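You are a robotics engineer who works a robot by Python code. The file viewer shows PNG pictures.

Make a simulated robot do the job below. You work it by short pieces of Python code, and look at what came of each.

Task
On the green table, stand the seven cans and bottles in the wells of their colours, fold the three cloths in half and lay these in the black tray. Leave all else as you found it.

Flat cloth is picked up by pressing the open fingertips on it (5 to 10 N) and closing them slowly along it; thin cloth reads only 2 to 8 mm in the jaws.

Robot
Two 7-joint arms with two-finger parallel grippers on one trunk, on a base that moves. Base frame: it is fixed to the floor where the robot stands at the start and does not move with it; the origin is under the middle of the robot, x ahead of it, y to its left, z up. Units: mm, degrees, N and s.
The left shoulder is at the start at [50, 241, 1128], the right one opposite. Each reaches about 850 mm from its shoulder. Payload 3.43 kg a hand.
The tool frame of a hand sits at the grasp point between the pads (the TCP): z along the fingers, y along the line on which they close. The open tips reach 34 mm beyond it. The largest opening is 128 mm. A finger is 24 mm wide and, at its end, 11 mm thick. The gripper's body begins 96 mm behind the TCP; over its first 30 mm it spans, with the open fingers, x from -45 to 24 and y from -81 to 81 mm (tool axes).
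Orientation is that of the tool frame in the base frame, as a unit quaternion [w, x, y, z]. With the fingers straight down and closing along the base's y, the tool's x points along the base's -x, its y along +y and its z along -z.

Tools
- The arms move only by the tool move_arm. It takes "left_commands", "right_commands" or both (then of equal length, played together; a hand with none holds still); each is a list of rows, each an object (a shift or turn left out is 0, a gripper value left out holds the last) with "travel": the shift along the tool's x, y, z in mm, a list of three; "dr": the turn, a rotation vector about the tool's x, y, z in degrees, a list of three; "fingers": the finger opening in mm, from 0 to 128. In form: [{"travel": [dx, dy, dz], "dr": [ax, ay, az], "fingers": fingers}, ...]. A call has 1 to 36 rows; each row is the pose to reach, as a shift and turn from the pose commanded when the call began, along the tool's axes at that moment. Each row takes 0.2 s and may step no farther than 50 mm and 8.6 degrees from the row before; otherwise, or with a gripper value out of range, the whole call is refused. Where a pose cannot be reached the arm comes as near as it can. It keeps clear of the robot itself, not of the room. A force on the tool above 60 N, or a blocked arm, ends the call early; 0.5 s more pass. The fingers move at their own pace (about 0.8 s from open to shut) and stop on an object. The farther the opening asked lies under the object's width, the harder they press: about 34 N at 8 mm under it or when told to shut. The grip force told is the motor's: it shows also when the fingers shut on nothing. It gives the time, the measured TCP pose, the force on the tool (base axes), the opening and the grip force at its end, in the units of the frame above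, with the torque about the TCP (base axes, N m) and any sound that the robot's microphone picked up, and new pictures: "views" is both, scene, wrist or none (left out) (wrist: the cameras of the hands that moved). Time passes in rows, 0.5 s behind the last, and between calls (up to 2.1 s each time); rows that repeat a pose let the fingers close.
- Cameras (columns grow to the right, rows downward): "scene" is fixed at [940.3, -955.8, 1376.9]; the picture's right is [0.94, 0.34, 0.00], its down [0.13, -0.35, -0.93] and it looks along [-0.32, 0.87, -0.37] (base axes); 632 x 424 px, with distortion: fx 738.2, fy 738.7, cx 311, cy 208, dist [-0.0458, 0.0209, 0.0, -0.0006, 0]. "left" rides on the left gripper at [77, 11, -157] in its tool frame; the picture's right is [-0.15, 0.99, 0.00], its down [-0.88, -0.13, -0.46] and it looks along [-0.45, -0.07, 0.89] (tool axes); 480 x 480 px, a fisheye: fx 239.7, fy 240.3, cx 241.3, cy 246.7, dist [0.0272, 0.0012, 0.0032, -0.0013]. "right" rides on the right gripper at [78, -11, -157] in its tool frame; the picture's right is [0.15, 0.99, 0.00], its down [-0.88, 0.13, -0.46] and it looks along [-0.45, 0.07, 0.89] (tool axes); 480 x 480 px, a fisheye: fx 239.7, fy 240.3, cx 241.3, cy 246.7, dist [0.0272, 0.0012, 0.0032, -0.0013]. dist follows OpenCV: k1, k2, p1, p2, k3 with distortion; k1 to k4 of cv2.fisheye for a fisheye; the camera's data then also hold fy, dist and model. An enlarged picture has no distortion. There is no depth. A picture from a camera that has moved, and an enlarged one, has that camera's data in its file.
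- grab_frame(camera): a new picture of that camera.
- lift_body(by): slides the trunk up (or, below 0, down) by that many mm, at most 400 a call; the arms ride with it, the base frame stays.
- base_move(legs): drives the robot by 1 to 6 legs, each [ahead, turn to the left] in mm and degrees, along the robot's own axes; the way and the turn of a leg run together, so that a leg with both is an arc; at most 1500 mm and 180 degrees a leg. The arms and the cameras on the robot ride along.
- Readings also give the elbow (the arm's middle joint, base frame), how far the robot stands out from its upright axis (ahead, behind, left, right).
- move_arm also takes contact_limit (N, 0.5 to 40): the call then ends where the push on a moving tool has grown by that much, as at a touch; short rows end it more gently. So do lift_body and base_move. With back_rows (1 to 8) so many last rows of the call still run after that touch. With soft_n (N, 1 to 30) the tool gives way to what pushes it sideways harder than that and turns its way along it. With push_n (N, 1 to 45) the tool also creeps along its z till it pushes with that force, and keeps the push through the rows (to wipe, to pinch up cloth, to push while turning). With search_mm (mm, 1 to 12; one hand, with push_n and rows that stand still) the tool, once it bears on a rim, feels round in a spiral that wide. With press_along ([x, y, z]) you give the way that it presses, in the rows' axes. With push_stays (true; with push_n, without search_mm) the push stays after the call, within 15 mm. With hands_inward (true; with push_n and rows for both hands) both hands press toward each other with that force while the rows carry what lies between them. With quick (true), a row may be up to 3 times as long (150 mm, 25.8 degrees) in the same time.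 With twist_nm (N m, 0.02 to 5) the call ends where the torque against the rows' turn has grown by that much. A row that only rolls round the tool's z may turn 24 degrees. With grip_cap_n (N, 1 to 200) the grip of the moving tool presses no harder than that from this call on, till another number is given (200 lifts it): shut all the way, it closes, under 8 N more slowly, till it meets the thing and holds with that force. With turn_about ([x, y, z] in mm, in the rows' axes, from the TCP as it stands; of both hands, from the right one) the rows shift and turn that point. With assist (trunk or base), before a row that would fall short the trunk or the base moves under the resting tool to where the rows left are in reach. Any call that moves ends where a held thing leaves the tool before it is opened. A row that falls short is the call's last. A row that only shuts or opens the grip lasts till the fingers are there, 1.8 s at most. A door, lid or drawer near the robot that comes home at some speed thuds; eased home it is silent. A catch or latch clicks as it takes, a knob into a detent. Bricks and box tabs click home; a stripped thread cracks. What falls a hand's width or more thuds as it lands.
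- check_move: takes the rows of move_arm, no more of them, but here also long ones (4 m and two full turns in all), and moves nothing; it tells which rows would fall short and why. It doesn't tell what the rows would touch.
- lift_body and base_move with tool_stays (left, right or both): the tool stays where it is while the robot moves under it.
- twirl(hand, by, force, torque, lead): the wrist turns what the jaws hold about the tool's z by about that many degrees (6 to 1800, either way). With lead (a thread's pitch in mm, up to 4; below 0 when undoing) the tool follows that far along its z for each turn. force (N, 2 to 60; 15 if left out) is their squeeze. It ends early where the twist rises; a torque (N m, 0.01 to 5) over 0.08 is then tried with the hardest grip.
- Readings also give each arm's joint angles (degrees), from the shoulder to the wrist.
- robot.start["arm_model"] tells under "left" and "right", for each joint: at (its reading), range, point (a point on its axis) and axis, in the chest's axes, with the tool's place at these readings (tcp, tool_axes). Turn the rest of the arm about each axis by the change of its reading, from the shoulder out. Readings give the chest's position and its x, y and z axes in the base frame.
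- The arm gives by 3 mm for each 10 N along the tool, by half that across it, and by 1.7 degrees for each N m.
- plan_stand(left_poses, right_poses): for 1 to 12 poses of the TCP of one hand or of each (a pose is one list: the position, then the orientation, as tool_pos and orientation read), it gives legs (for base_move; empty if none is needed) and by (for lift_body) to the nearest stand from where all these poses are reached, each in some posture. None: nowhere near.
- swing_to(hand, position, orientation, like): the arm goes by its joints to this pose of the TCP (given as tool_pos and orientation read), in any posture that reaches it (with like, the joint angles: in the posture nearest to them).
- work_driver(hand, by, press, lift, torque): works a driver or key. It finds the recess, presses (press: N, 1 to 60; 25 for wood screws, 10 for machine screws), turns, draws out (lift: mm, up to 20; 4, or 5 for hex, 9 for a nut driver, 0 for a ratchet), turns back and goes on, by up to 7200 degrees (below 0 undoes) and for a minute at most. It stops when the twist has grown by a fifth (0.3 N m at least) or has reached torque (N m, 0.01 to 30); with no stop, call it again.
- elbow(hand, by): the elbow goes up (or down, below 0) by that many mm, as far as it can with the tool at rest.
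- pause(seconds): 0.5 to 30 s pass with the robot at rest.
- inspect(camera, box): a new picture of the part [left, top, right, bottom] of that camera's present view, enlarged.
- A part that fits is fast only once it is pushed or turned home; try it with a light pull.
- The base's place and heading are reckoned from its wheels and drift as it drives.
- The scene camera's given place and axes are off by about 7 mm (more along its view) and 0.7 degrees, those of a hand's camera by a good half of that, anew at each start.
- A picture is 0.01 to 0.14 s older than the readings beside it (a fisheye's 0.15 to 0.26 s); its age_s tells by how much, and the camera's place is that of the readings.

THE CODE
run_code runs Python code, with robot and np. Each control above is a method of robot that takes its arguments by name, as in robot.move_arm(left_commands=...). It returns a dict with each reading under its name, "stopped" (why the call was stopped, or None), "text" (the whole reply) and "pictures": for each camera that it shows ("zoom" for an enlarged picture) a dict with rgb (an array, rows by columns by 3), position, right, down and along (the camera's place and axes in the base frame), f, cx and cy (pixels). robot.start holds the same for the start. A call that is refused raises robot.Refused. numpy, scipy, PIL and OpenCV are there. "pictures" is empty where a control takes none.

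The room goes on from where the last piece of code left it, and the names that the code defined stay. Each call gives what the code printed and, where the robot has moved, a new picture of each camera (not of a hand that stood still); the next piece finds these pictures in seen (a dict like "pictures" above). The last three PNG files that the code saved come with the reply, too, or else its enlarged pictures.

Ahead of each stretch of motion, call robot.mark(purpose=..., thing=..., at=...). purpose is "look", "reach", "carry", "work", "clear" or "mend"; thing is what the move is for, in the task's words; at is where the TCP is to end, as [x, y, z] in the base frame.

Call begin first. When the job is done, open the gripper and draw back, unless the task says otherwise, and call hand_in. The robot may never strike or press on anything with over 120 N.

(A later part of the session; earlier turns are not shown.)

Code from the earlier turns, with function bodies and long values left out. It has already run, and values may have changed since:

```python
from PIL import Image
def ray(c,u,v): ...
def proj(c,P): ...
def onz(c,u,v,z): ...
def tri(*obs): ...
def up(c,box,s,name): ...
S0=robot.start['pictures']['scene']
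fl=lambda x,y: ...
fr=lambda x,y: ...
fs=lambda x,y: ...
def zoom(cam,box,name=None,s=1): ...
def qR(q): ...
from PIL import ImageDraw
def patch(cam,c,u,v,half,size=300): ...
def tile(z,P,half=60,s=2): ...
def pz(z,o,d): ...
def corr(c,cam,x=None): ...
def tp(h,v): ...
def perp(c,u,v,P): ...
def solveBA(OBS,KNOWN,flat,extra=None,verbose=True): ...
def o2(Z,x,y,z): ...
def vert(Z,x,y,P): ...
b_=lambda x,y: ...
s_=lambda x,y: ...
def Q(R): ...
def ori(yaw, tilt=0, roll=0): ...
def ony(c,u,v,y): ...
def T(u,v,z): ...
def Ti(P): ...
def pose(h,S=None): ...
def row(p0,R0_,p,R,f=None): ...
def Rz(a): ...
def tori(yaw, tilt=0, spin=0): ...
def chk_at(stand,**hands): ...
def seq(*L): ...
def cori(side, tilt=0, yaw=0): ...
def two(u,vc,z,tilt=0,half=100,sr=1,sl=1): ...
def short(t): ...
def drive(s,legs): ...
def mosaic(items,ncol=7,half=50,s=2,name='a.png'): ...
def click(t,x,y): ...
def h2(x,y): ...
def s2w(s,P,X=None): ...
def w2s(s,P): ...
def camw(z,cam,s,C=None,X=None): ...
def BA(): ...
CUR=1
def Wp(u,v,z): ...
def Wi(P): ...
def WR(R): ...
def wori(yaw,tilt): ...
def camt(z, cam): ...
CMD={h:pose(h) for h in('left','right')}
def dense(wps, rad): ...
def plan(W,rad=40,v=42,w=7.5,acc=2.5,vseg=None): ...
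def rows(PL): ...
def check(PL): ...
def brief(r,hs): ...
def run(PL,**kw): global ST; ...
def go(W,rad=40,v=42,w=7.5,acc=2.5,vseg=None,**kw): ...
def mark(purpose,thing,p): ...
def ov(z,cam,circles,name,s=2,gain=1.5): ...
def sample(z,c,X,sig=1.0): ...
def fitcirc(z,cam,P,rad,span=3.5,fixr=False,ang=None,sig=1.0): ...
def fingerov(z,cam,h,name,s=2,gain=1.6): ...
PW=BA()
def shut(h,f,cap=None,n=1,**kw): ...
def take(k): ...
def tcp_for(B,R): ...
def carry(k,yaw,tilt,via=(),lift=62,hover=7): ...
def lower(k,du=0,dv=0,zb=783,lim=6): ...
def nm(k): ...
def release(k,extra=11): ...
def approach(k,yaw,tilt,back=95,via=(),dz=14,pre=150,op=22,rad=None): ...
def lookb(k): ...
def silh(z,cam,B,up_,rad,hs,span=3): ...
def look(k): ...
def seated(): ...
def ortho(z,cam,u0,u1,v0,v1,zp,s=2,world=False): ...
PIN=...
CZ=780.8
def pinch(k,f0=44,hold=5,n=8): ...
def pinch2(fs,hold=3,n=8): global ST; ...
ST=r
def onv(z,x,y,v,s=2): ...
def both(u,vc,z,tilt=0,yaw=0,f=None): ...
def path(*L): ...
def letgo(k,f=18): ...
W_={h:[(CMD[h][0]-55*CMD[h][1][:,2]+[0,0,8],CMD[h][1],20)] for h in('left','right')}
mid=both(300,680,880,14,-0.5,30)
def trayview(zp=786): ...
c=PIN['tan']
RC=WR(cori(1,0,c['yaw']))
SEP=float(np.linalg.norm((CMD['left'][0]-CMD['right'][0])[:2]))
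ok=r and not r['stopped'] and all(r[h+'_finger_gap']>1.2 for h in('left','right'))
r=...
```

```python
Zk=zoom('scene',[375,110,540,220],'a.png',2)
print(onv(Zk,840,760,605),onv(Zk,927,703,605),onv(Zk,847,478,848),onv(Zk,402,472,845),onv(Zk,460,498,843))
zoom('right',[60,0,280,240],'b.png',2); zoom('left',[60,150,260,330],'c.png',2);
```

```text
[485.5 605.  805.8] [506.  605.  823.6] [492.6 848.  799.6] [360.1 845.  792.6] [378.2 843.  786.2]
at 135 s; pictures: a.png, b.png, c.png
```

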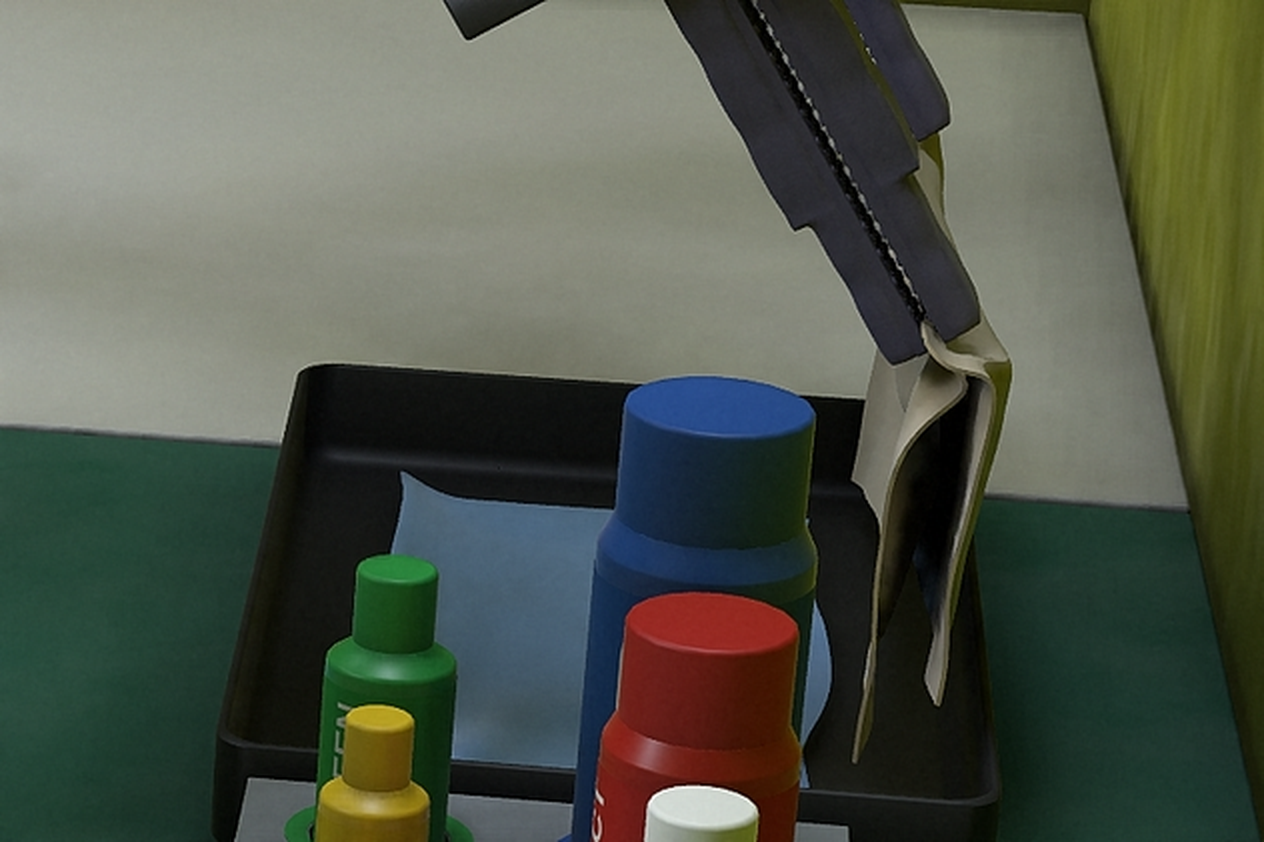

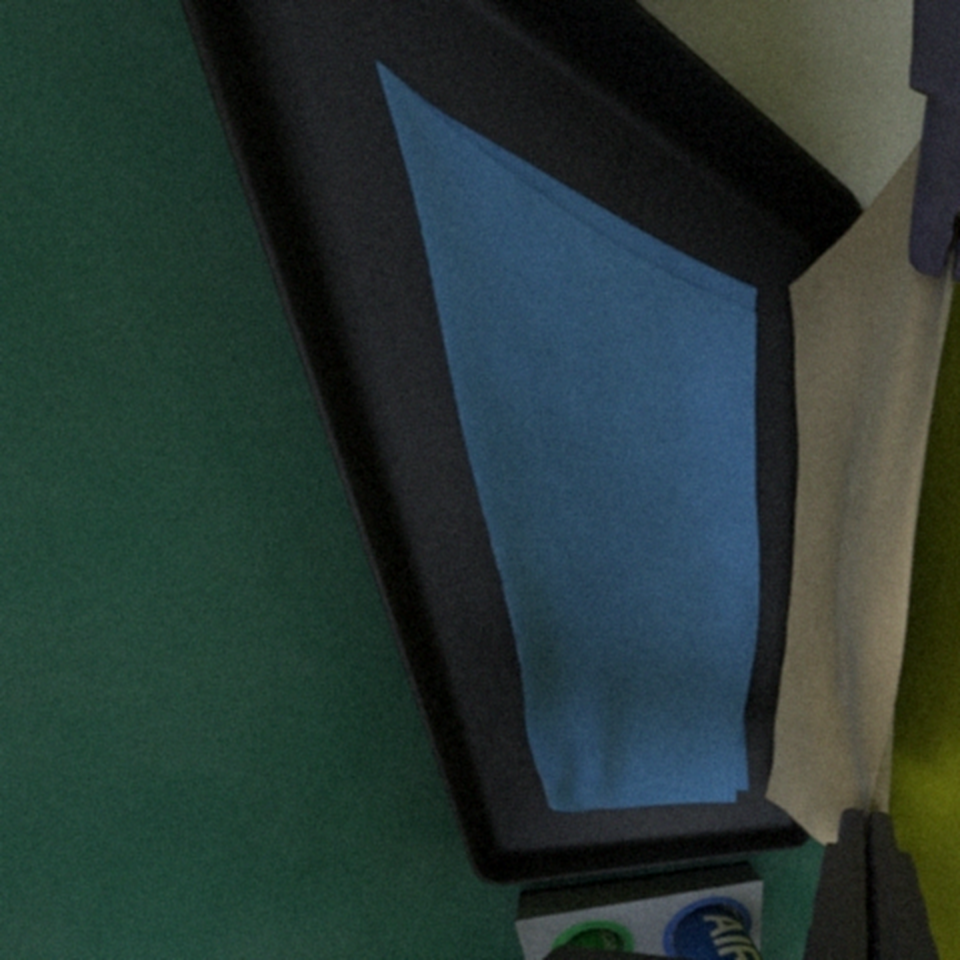

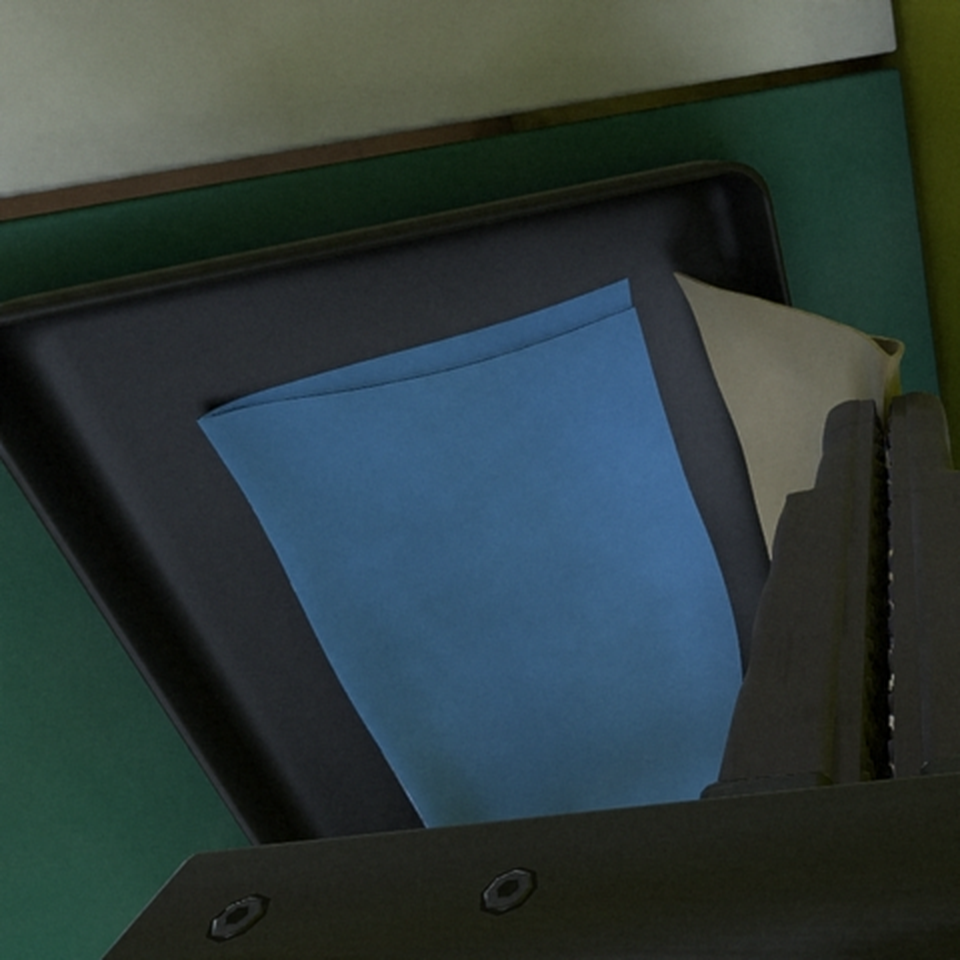

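```python
r=go(path(both(496,723,900,32),both(465,723,886,31),both(401,723,822,26),both(378,723,802,24)),rad=15,vseg=[12,16,18,14],acc=2)
zoom('scene',[375,130,540,240],'a.png',2); zoom('right',[190,0,400,280],'b.png',2); zoom('left',[190,140,380,320],'c.png',2);
```

```text
t 138.4 stopped None chest z 1130.1 
left tab [363.6 823.  831.7] err [-0.6 -0.4 -1.3] [ 0.34 -0.04  0.25] F [1.8, -2.0, -0.2] gap 2.3 grip 26.3 j [76.6, 39.6, -85.6, 90.7, 63.1, -68.5, -45.5]
right tab [364.2 622.4 833.3] err [ 0.  -0.3  0.3] [-0.3  -0.34 -0.16] F [-0.5, -0.4, 1.7] gap 2.3 grip 23.9 j [87.1, 8.6, -101.0, 81.5, -116.1, 76.9, -1.4]
  > left joints allow a turn about the tool's z of: [130.0, -280.0]
  > right joints allow a turn about the tool's z of: [200.0, -170.0]
at 138 s; pictures: scene, right, left, a.png, b.png, c.png
```

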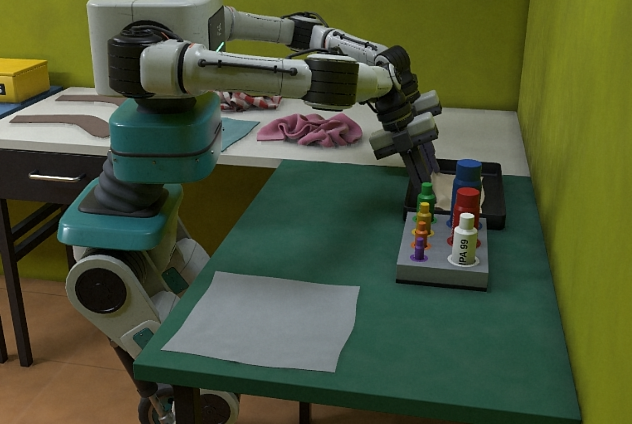

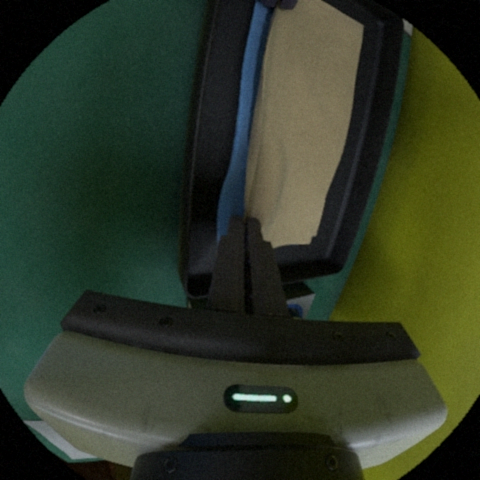

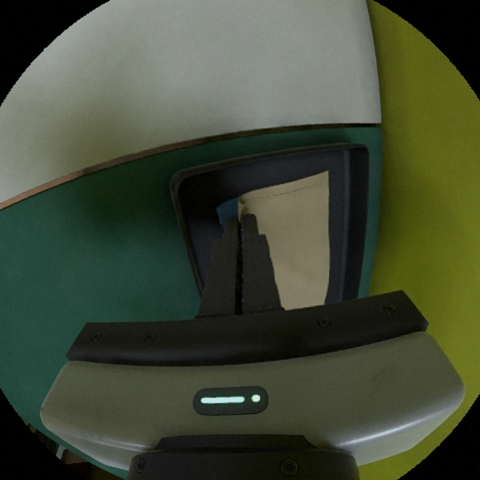

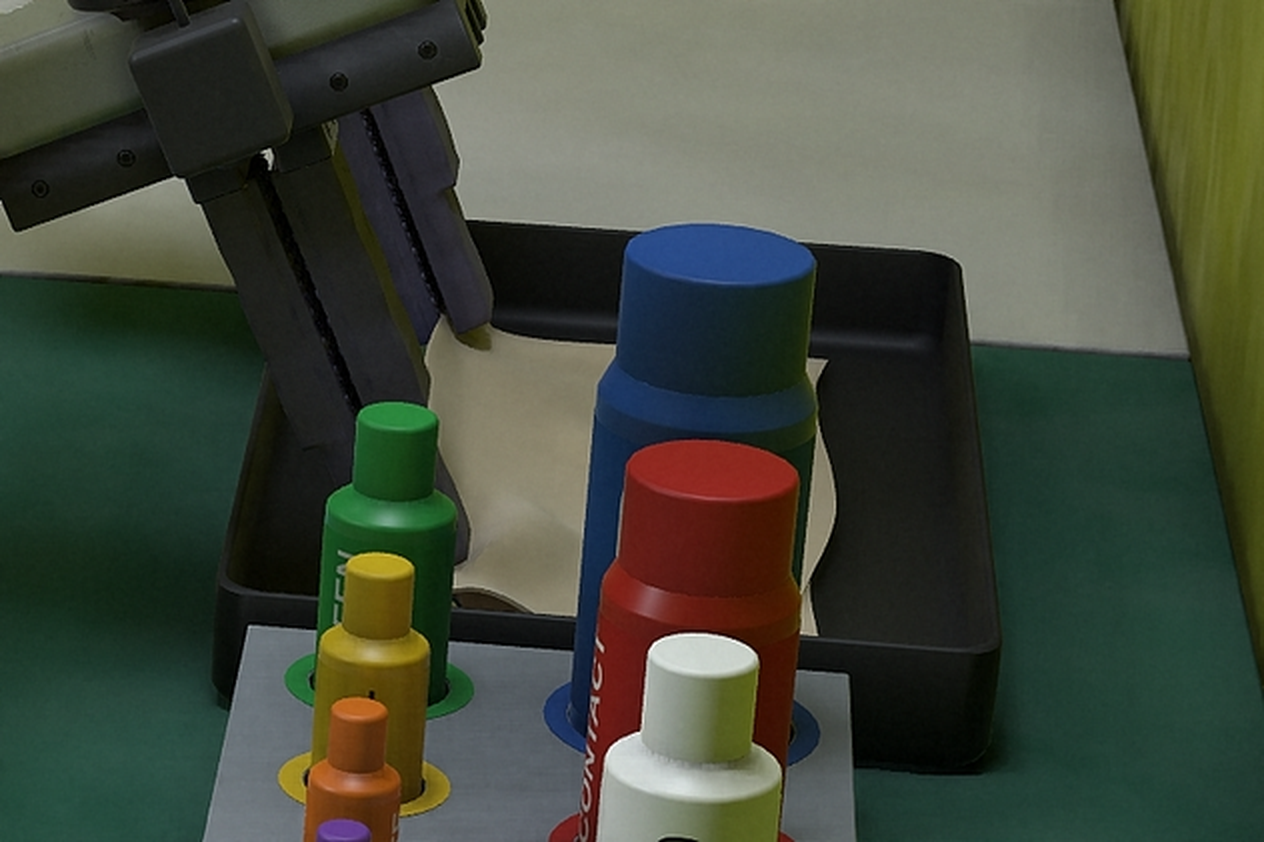

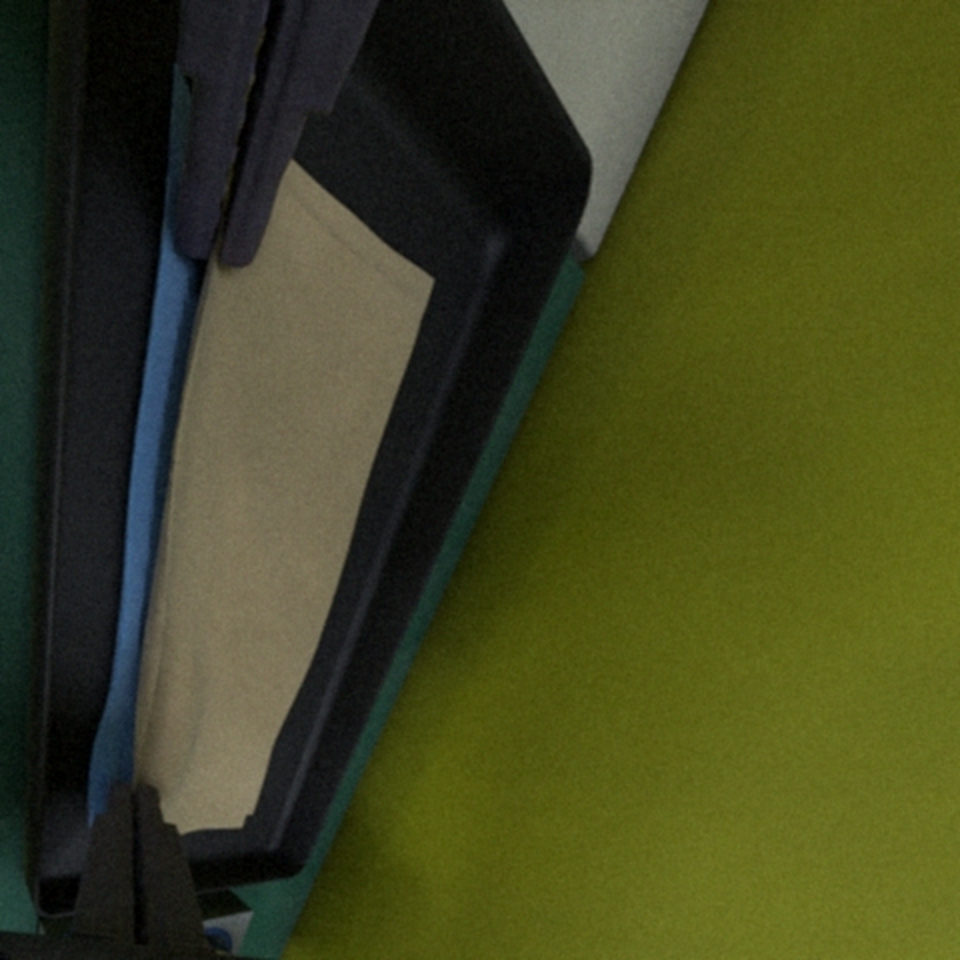

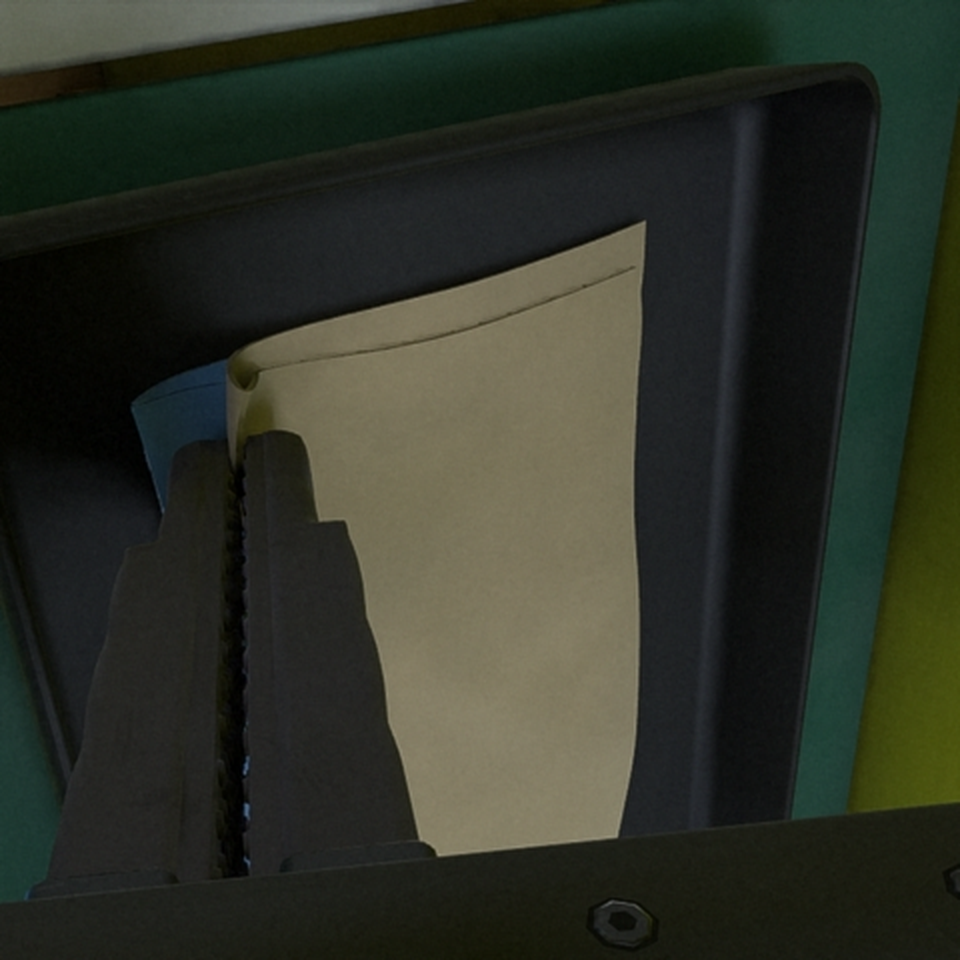

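```python
r=letgo('tan')
W_={h:[(CMD[h][0]-50*CMD[h][1][:,2]+[0,0,8],CMD[h][1],20)] for h in('left','right')}
mid=both(215,610,905,5,8,36)
for h in W_: W_[h].append(mid[h])
r=go(W_,rad=25,vseg=[22,40])
trayview(790)
print(ST['robot x, y, heading'])
BC=np.array([*ST['robot x, y, heading'][:2],0.])
def turned(x,a): return {h:(BC+Rz(-a)@(x[h][0]-BC),Rz(-a)@x[h][1]) for h in x}
def chkL(L): return short(robot.check_move(**{h+'_commands':[row(*CMD[h],x[h][0],x[h][1]) for x in L] for h in('left','right')})['text'])
for a in(-22,-27,-32,-38):
    print(a,chkL([turned(x,a) for x in (both(153.5,156,850),both(153.5,156,779),both(153.5,156,945),both(140,340,945,0,a*.6))]))
```

```text
t 139.1 stopped None chest z 1130.1 
left tab [363.5 823.1 831. ] err [-0.7 -0.3 -2. ] [ 0.34 -0.04  0.25] F [1.1, -1.5, 0.3] gap 18.3 grip 0.1 j [76.5, 39.6, -85.6, 90.7, 63.1, -68.4, -45.5]
right tab [364.2 622.2 833.3] err [ 0.1 -0.5  0.3] [-0.3  -0.34 -0.16] F [-0.4, -1.0, 1.8] gap 18.3 grip 0.0 j [87.0, 8.6, -101.0, 81.5, -116.1, 76.9, -1.4]
  > left joints allow a turn about the tool's z of: [130.0, -280.0]
  > right joints allow a turn about the tool's z of: [200.0, -170.0]
t 141.8 stopped None chest z 1130.1 
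left tab [197.9 708.1 938.2] err [-0.  -0.8 -0.6] [0.37 0.28 0.13] F [1.0, -0.6, -1.4] gap 35.4 grip 0.1 j [87.9, 32.4, -79.3, 113.1, 87.5, -98.8, -12.2]
right tab [225.6 509.3 938.7] err [-0.3 -1.1 -0.1] [-0.18  0.11  0.28] F [0.4, 0.3, 0.4] gap 35.4 grip 0.0 j [96.8, 32.7, -89.1, 114.7, -88.1, 91.2, -5.7]
  > left joints allow a turn about the tool's z of: [160.0, -180.0]
  > right joints allow a turn about the tool's z of: [180.0, -160.0]
[153.6, 283.9, 18.7]
-22 left row 1, 2, 3 row 1: the arm would meet the robot's body; short by 36.0 mm and 2.0
-27 left row 1, 2, 3 row 1: the arm would meet the robot's body; short by 4.0 mm and 0.0
-32 every row is in reach
-38 every row is in reach
at 142 s; pictures: scene, right, left, a.png, b.png
```

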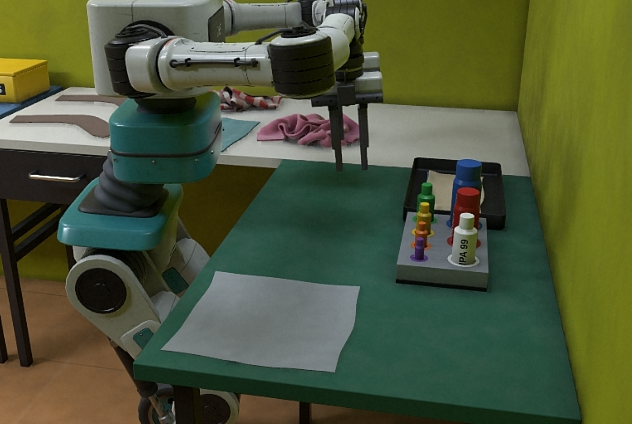

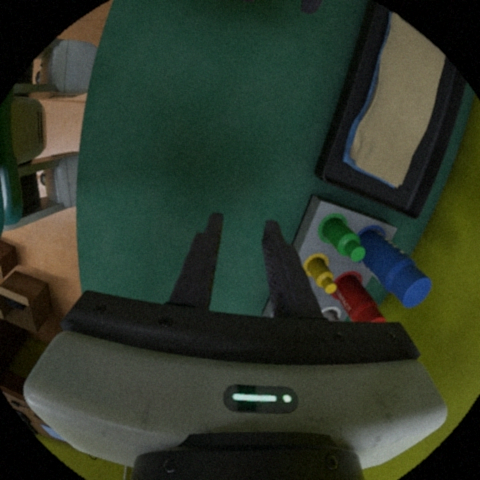

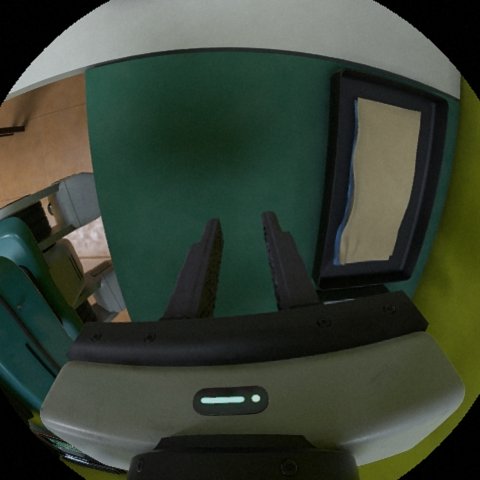

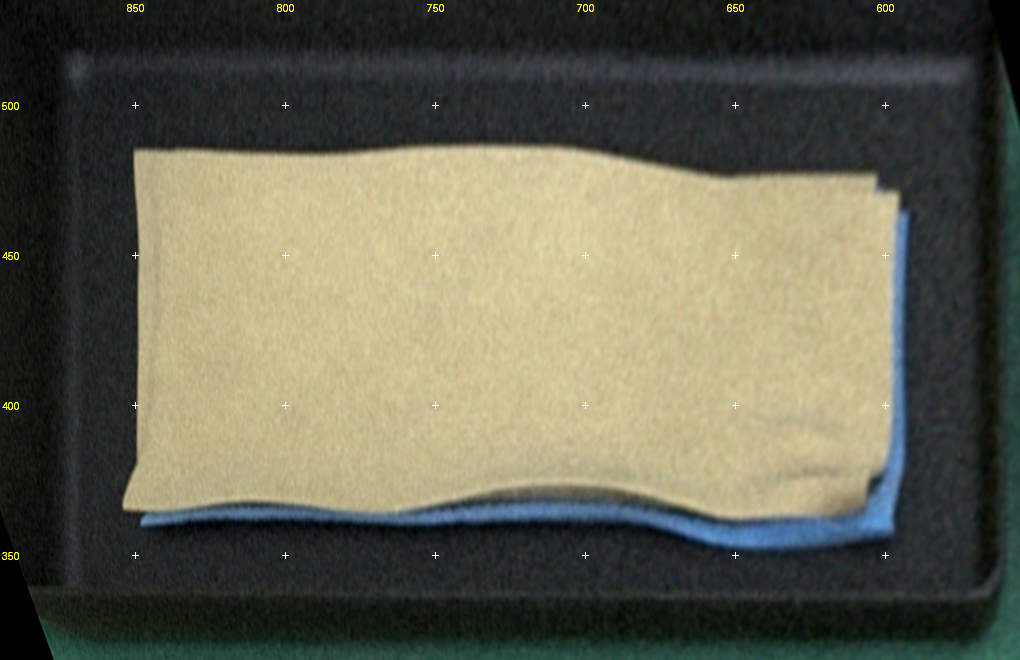

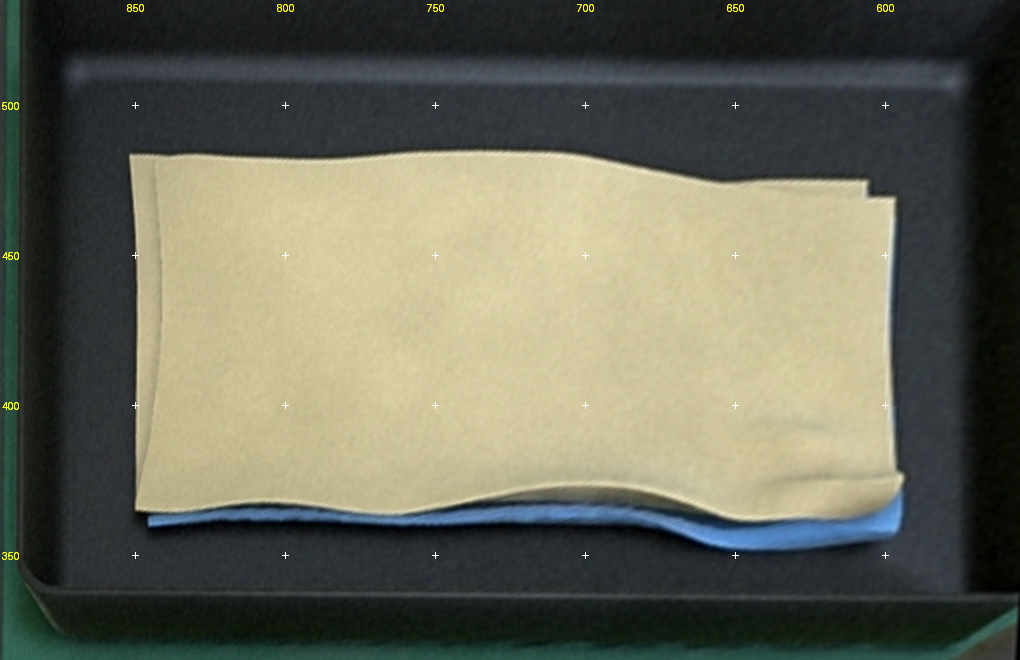

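```python
mark('reach','grey cloth',Wp(*PIN['grey']['right'],CZ+34))
r=robot.base_move(legs=[[0,-34]]); ST=r
for h in('left','right'): CMD[h]=pose(h)
brief(r,('left','right')); print(r['robot x, y, heading'])
P2={k:robot.grab_frame(camera=k)['pictures'][k] for k in ('left','right')}
P2['scene']=S0
def mosaic2(items,ncol=6,half=100,s=1,name='a.png'):
    tl=[]
    for k,cam,Pw in items:
        P=w2s(CUR,Pw); c=P2[cam]; u,v=proj(camt(c,cam),P)[0]
        if not(20<u<460 and 20<v<310): print('out',k,cam); continue
        z=patch(cam,c,u,v,40); p=proj(camt(z,cam),P)[0]
        im,org=tile(z,p,half,s); tl.append(dict(k=k,cam=cam,z=z,org=org,im=im,p=p))
    w=2*half*s; M=Image.new('RGB',(ncol*w,((len(tl)-1)//ncol+1)*w))
    for i,t in enumerate(tl):
        im=t['im'].point(lambda v:min(255,v*1.5)); d=ImageDraw.Draw(im); d.text((3,3),f"{i} {t['k']} {t['cam']}",fill='white')
        x=(t['p'][0]-t['org'][0]+.5)*s; y=(t['p'][1]-t['org'][1]+.5)*s
        d.ellipse([x-2,y-2,x+2,y+2],outline='red'); t['xy']=((i%ncol)*w,(i//ncol)*w); t['s']=s; M.paste(im,t['xy'])
    M.save(name); return tl
TL=mosaic2([(k,cam,PW[k]) for cam in('right','left') for k in PW if k.startswith('grey')])
```

```text
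t 143.9 stopped None chest z 1130.1 
left tab [228.6 460.9 937.7] err [0. 0. 0.] [0. 0. 0.] F [-0.3, -1.4, -1.6] gap 35.4 grip 0.0 j [87.9, 32.5, -79.4, 113.0, 87.5, -98.8, -12.4]
right tab [138.7 281.4 939.3] err [0. 0. 0.] [0. 0. 0.] F [0.8, -1.3, -0.2] gap 35.4 grip 0.1 j [96.9, 32.5, -89.1, 114.5, -87.9, 91.3, -5.7]
[157.2, 284.2, -15.5]
out grey near right right
out grey far right left
out grey near left left
out grey near right left
at 144 s; pictures: scene, right, left, a.png
```

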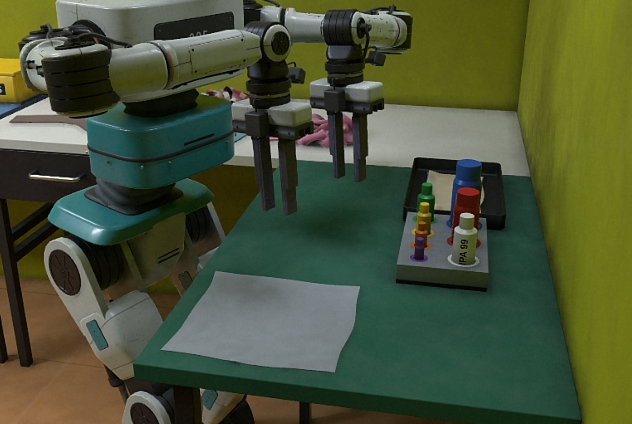

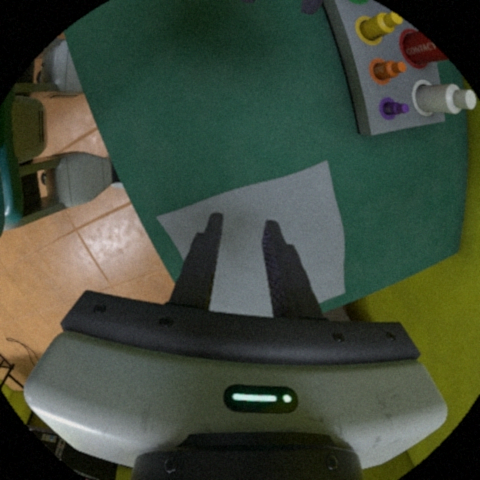

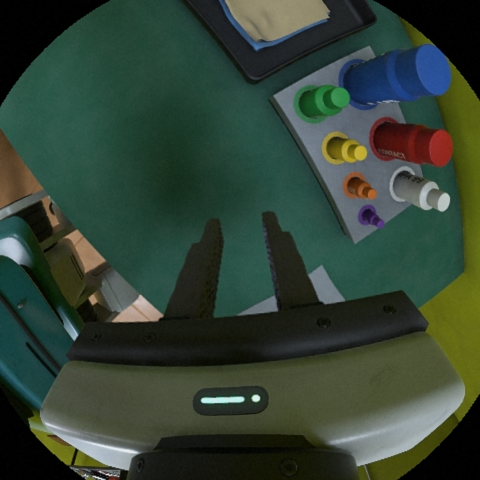

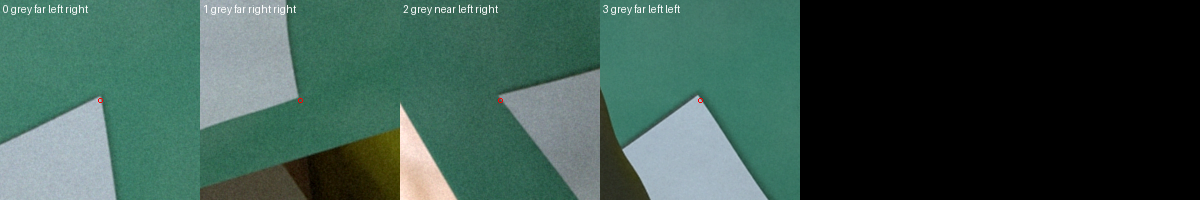

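```python
PIN['grey']=dict(left=(153.3,257),right=(151.5,57),yaw=-0.5)
c=PIN['grey']; RC=WR(cori(1,0,c['yaw']))
mark('reach','grey cloth',Wp(*c['right'],CZ+34))
r=go({h:[(Wp(*c[h],870),RC,44),(Wp(*c[h],CZ+37.5),RC,44)] for h in('left','right')},rad=40,vseg=[42,26])
if r and not r['stopped']:
    mark('work','grey cloth',Wp(*c['right'],CZ+34))
    r=pinch2([35,26,17,8,0],hold=4)
    zoom('scene',[150,240,380,390],'a.png',2)
```

```text
t 146.6 stopped None chest z 1130.5 
left tab [153.1 256.4 818.3] err [-0.1 -0.6  0. ] [-0.01  0.16  0.1 ] F [-1.3, -1.8, 0.8] gap 44.3 grip 0.0 j [77.5, -8.5, -88.5, 69.9, 77.2, -89.1, 12.3]
right tab [151.   56.7 817.7] err [-0.4 -0.4 -0.6] [ 0.15  0.17 -0.22] F [0.5, 0.5, 1.0] gap 42.2 grip 0.0 j [82.8, 49.9, -93.3, 87.8, -94.1, 81.1, -75.8]
  > left joints allow a turn about the tool's z of: [180.0, -160.0]
  > right joints allow a turn about the tool's z of: [240.0, -90.0]
t 152.4 stopped None chest z 1130.5 
left tab [152.8 256.2 815.5] err [0. 0. 0.] [0. 0. 0.] F [-0.7, 0.4, 9.8] gap 2.5 grip 22.0 j [76.9, -8.4, -88.4, 69.9, 76.7, -88.6, 12.1]
right tab [152.   57.5 815. ] err [0. 0. 0.] [0. 0. 0.] F [0.2, 0.2, 6.7] gap 2.2 grip 33.9 j [82.4, 49.6, -93.3, 87.5, -94.4, 80.7, -75.9]
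  > left joints allow a turn about the tool's z of: [180.0, -170.0]
  > right joints allow a turn about the tool's z of: [250.0, -90.0]
at 152 s; pictures: scene, right, left, a.png
```

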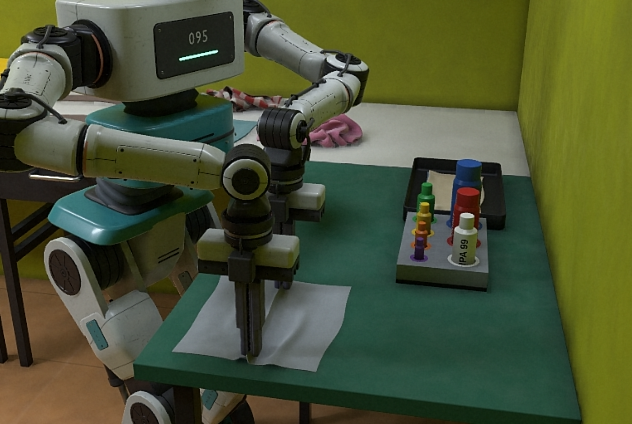

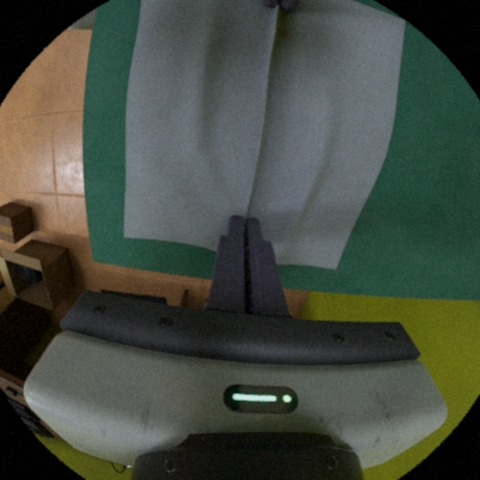

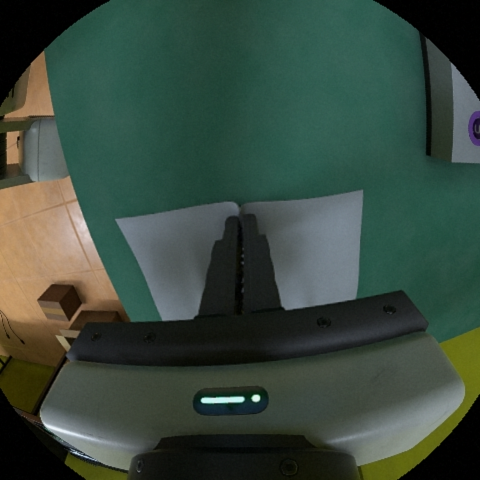

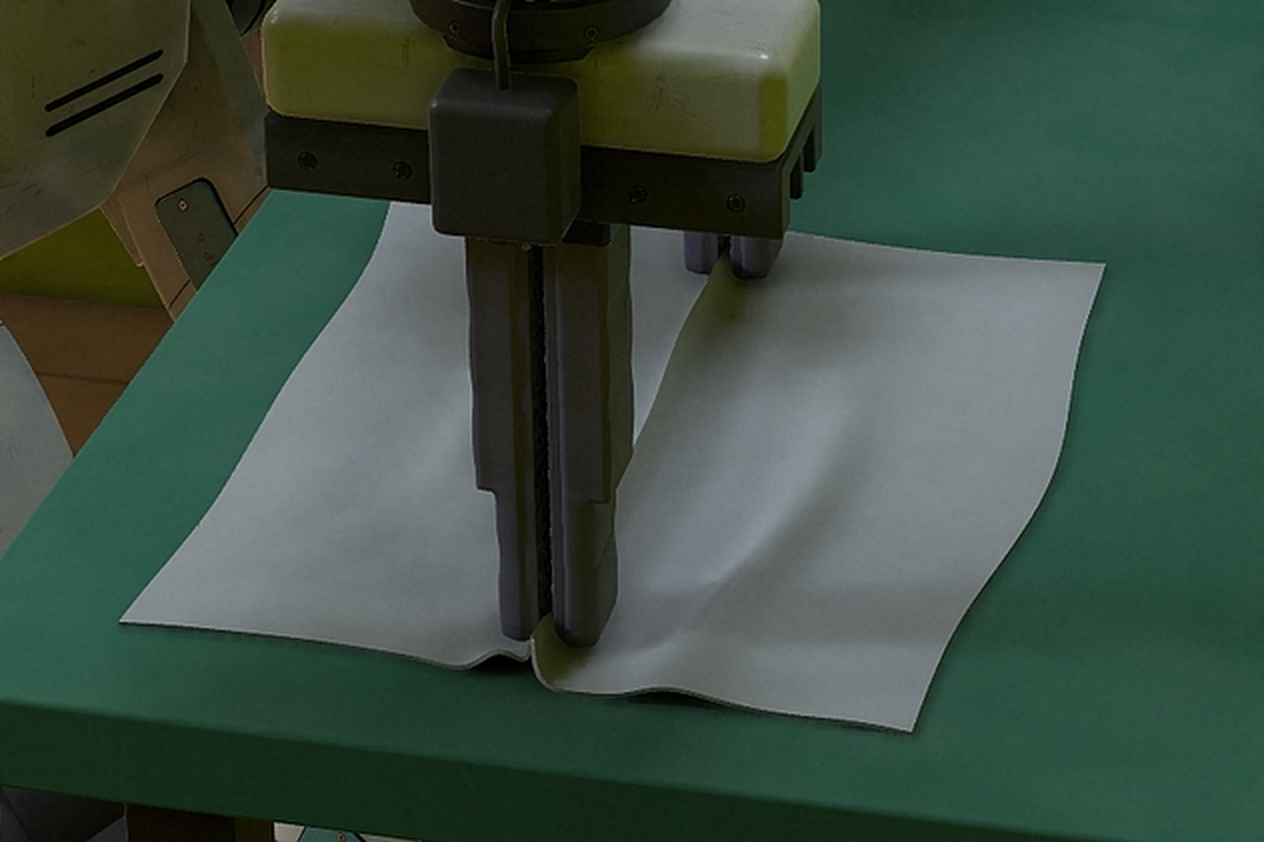

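```python
for h in('left','right'): CMD[h]=(CMD[h][0]-[0,0,2.5],CMD[h][1])
SEP=float(np.linalg.norm((CMD['left'][0]-CMD['right'][0])[:2]))+0.8; print(SEP)
e=both(205,380,945,0,-28,0); m=both(175,260,945,0,-13,0)
mark('work','grey cloth',e['right'][0])
r=go({h:[(CMD[h][0]+[0,0,20],CMD[h][1],0),(CMD[h][0]+[0,0,165],CMD[h][1],0),m[h],e[h]] for h in('left','right')},vseg=[12,22,30,30],rad=[0,25,0],acc=3)
zoom('scene',[210,130,430,290],'a.png',2);
```

```text
199.4400010068466
t 156.7 stopped None chest z 1129.8 
left tab [252.  467.7 977. ] err [ 0.2 -0.3 -2. ] [ 0.35  0.11 -0.16] F [-0.7, -3.1, -0.8] gap 2.5 grip 22.4 j [92.8, 32.7, -78.1, 104.1, 95.9, -102.6, -20.9]
right tab [158.9 291.4 976.7] err [ 0.8 -0.4 -2.3] [0.   0.   0.26] F [1.6, 1.2, 0.2] gap 2.2 grip 34.2 j [99.3, 27.2, -85.8, 103.5, -79.9, 96.2, -9.1]
  > left joints allow a turn about the tool's z of: [150.0, -190.0]
  > right joints allow a turn about the tool's z of: [210.0, -160.0]
at 157 s; pictures: scene, right, left, a.png
```

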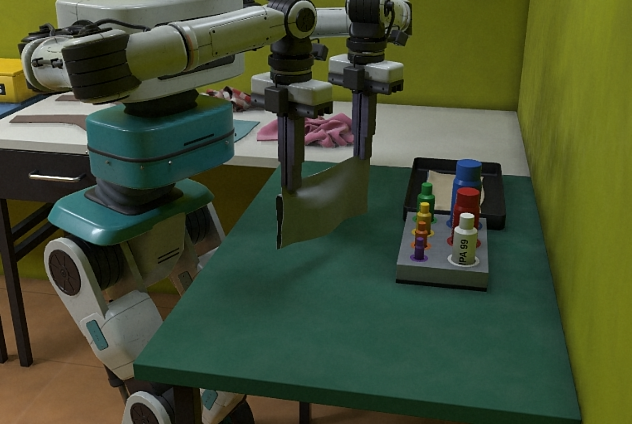

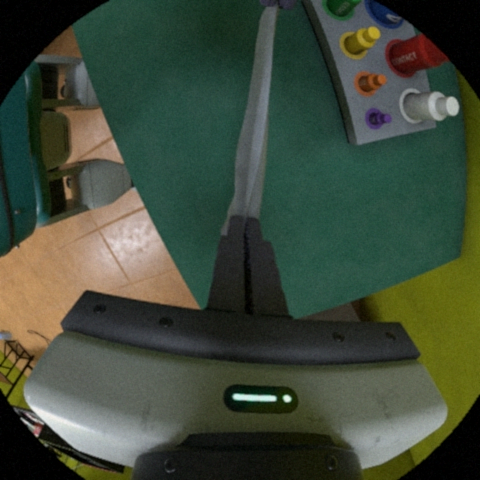

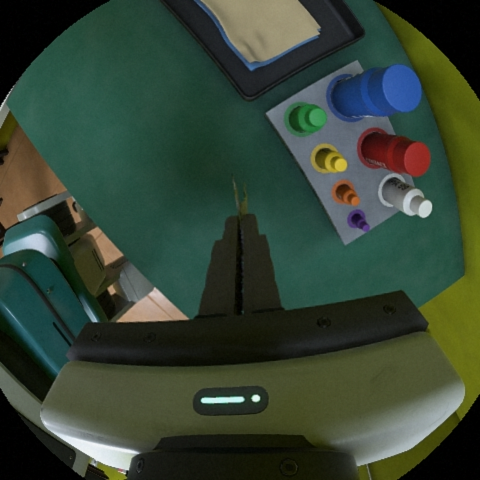

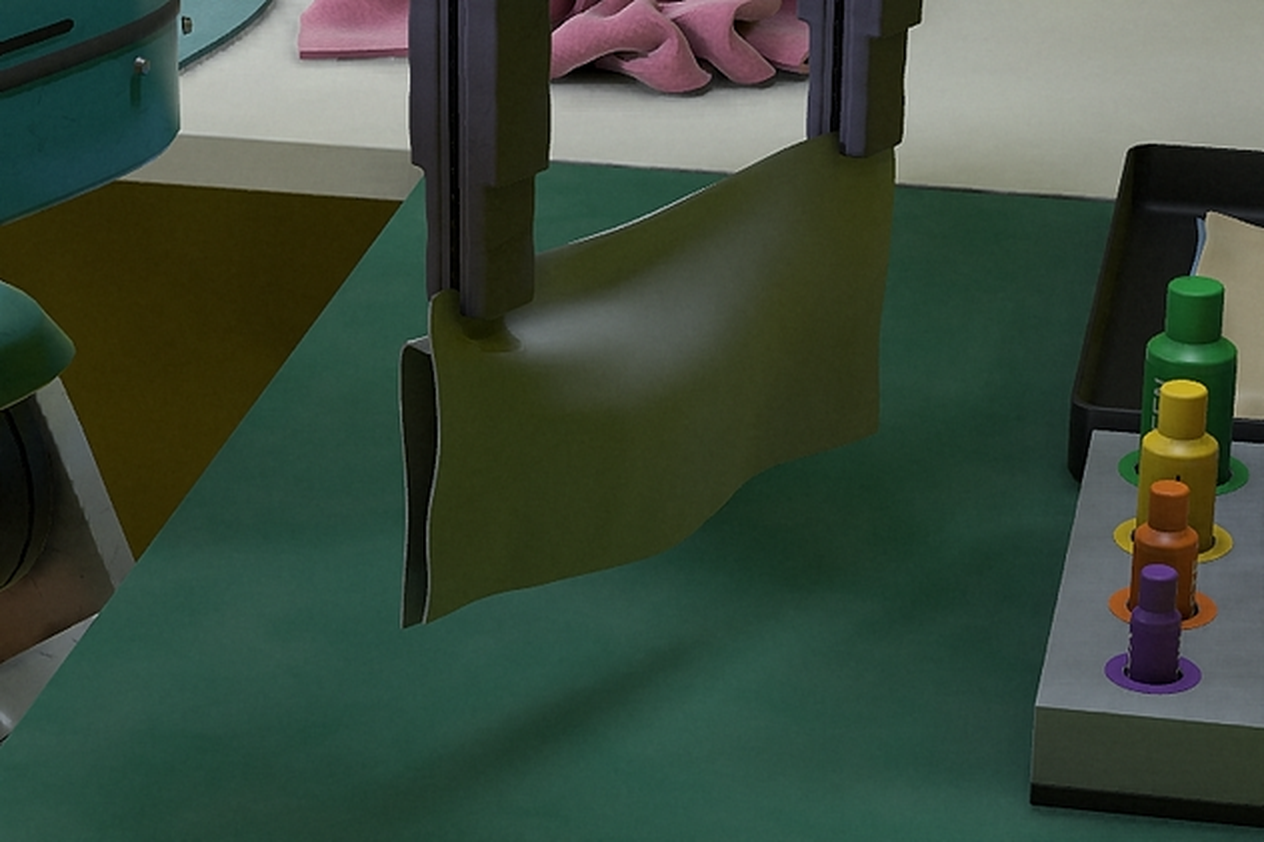

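```python
mark('carry','grey cloth',both(372,724,806,24)['right'][0])
r=robot.base_move(legs=[[0,35]]); ST=r
for h in('left','right'): CMD[h]=pose(h)
brief(r,('left','right')); print(r['robot x, y, heading'])
trayview(790)
Zs=zoom('scene',[300,130,400,200]); fingerov(Zs,'scene','right','c.png')
```

```text
t 158.9 stopped None chest z 1129.8 
left tab [211.4 731.9 977. ] err [0. 0. 0.] [0. 0. 0.] F [1.6, -2.1, -0.5] gap 2.3 grip 22.2 j [92.8, 32.7, -78.1, 104.3, 95.9, -102.7, -20.9]
right tab [236.6 534.  976.5] err [0. 0. 0.] [0. 0. 0.] F [0.2, 2.4, 0.9] gap 2.2 grip 33.9 j [99.3, 27.2, -85.8, 103.6, -80.0, 96.2, -9.0]
[154.1, 283.7, 19.5]
-12 -12.1 [659. 217.]
-12 -1.1 [729. 220.]
-12 1.1 [744. 220.]
-12 12.1 [814. 222.]
12 -12.1 [663. 171.]
12 -1.1 [733. 173.]
12 1.1 [747. 174.]
12 12.1 [816. 176.]
at 160 s; pictures: scene, right, left, a.png, b.png, c.png
```

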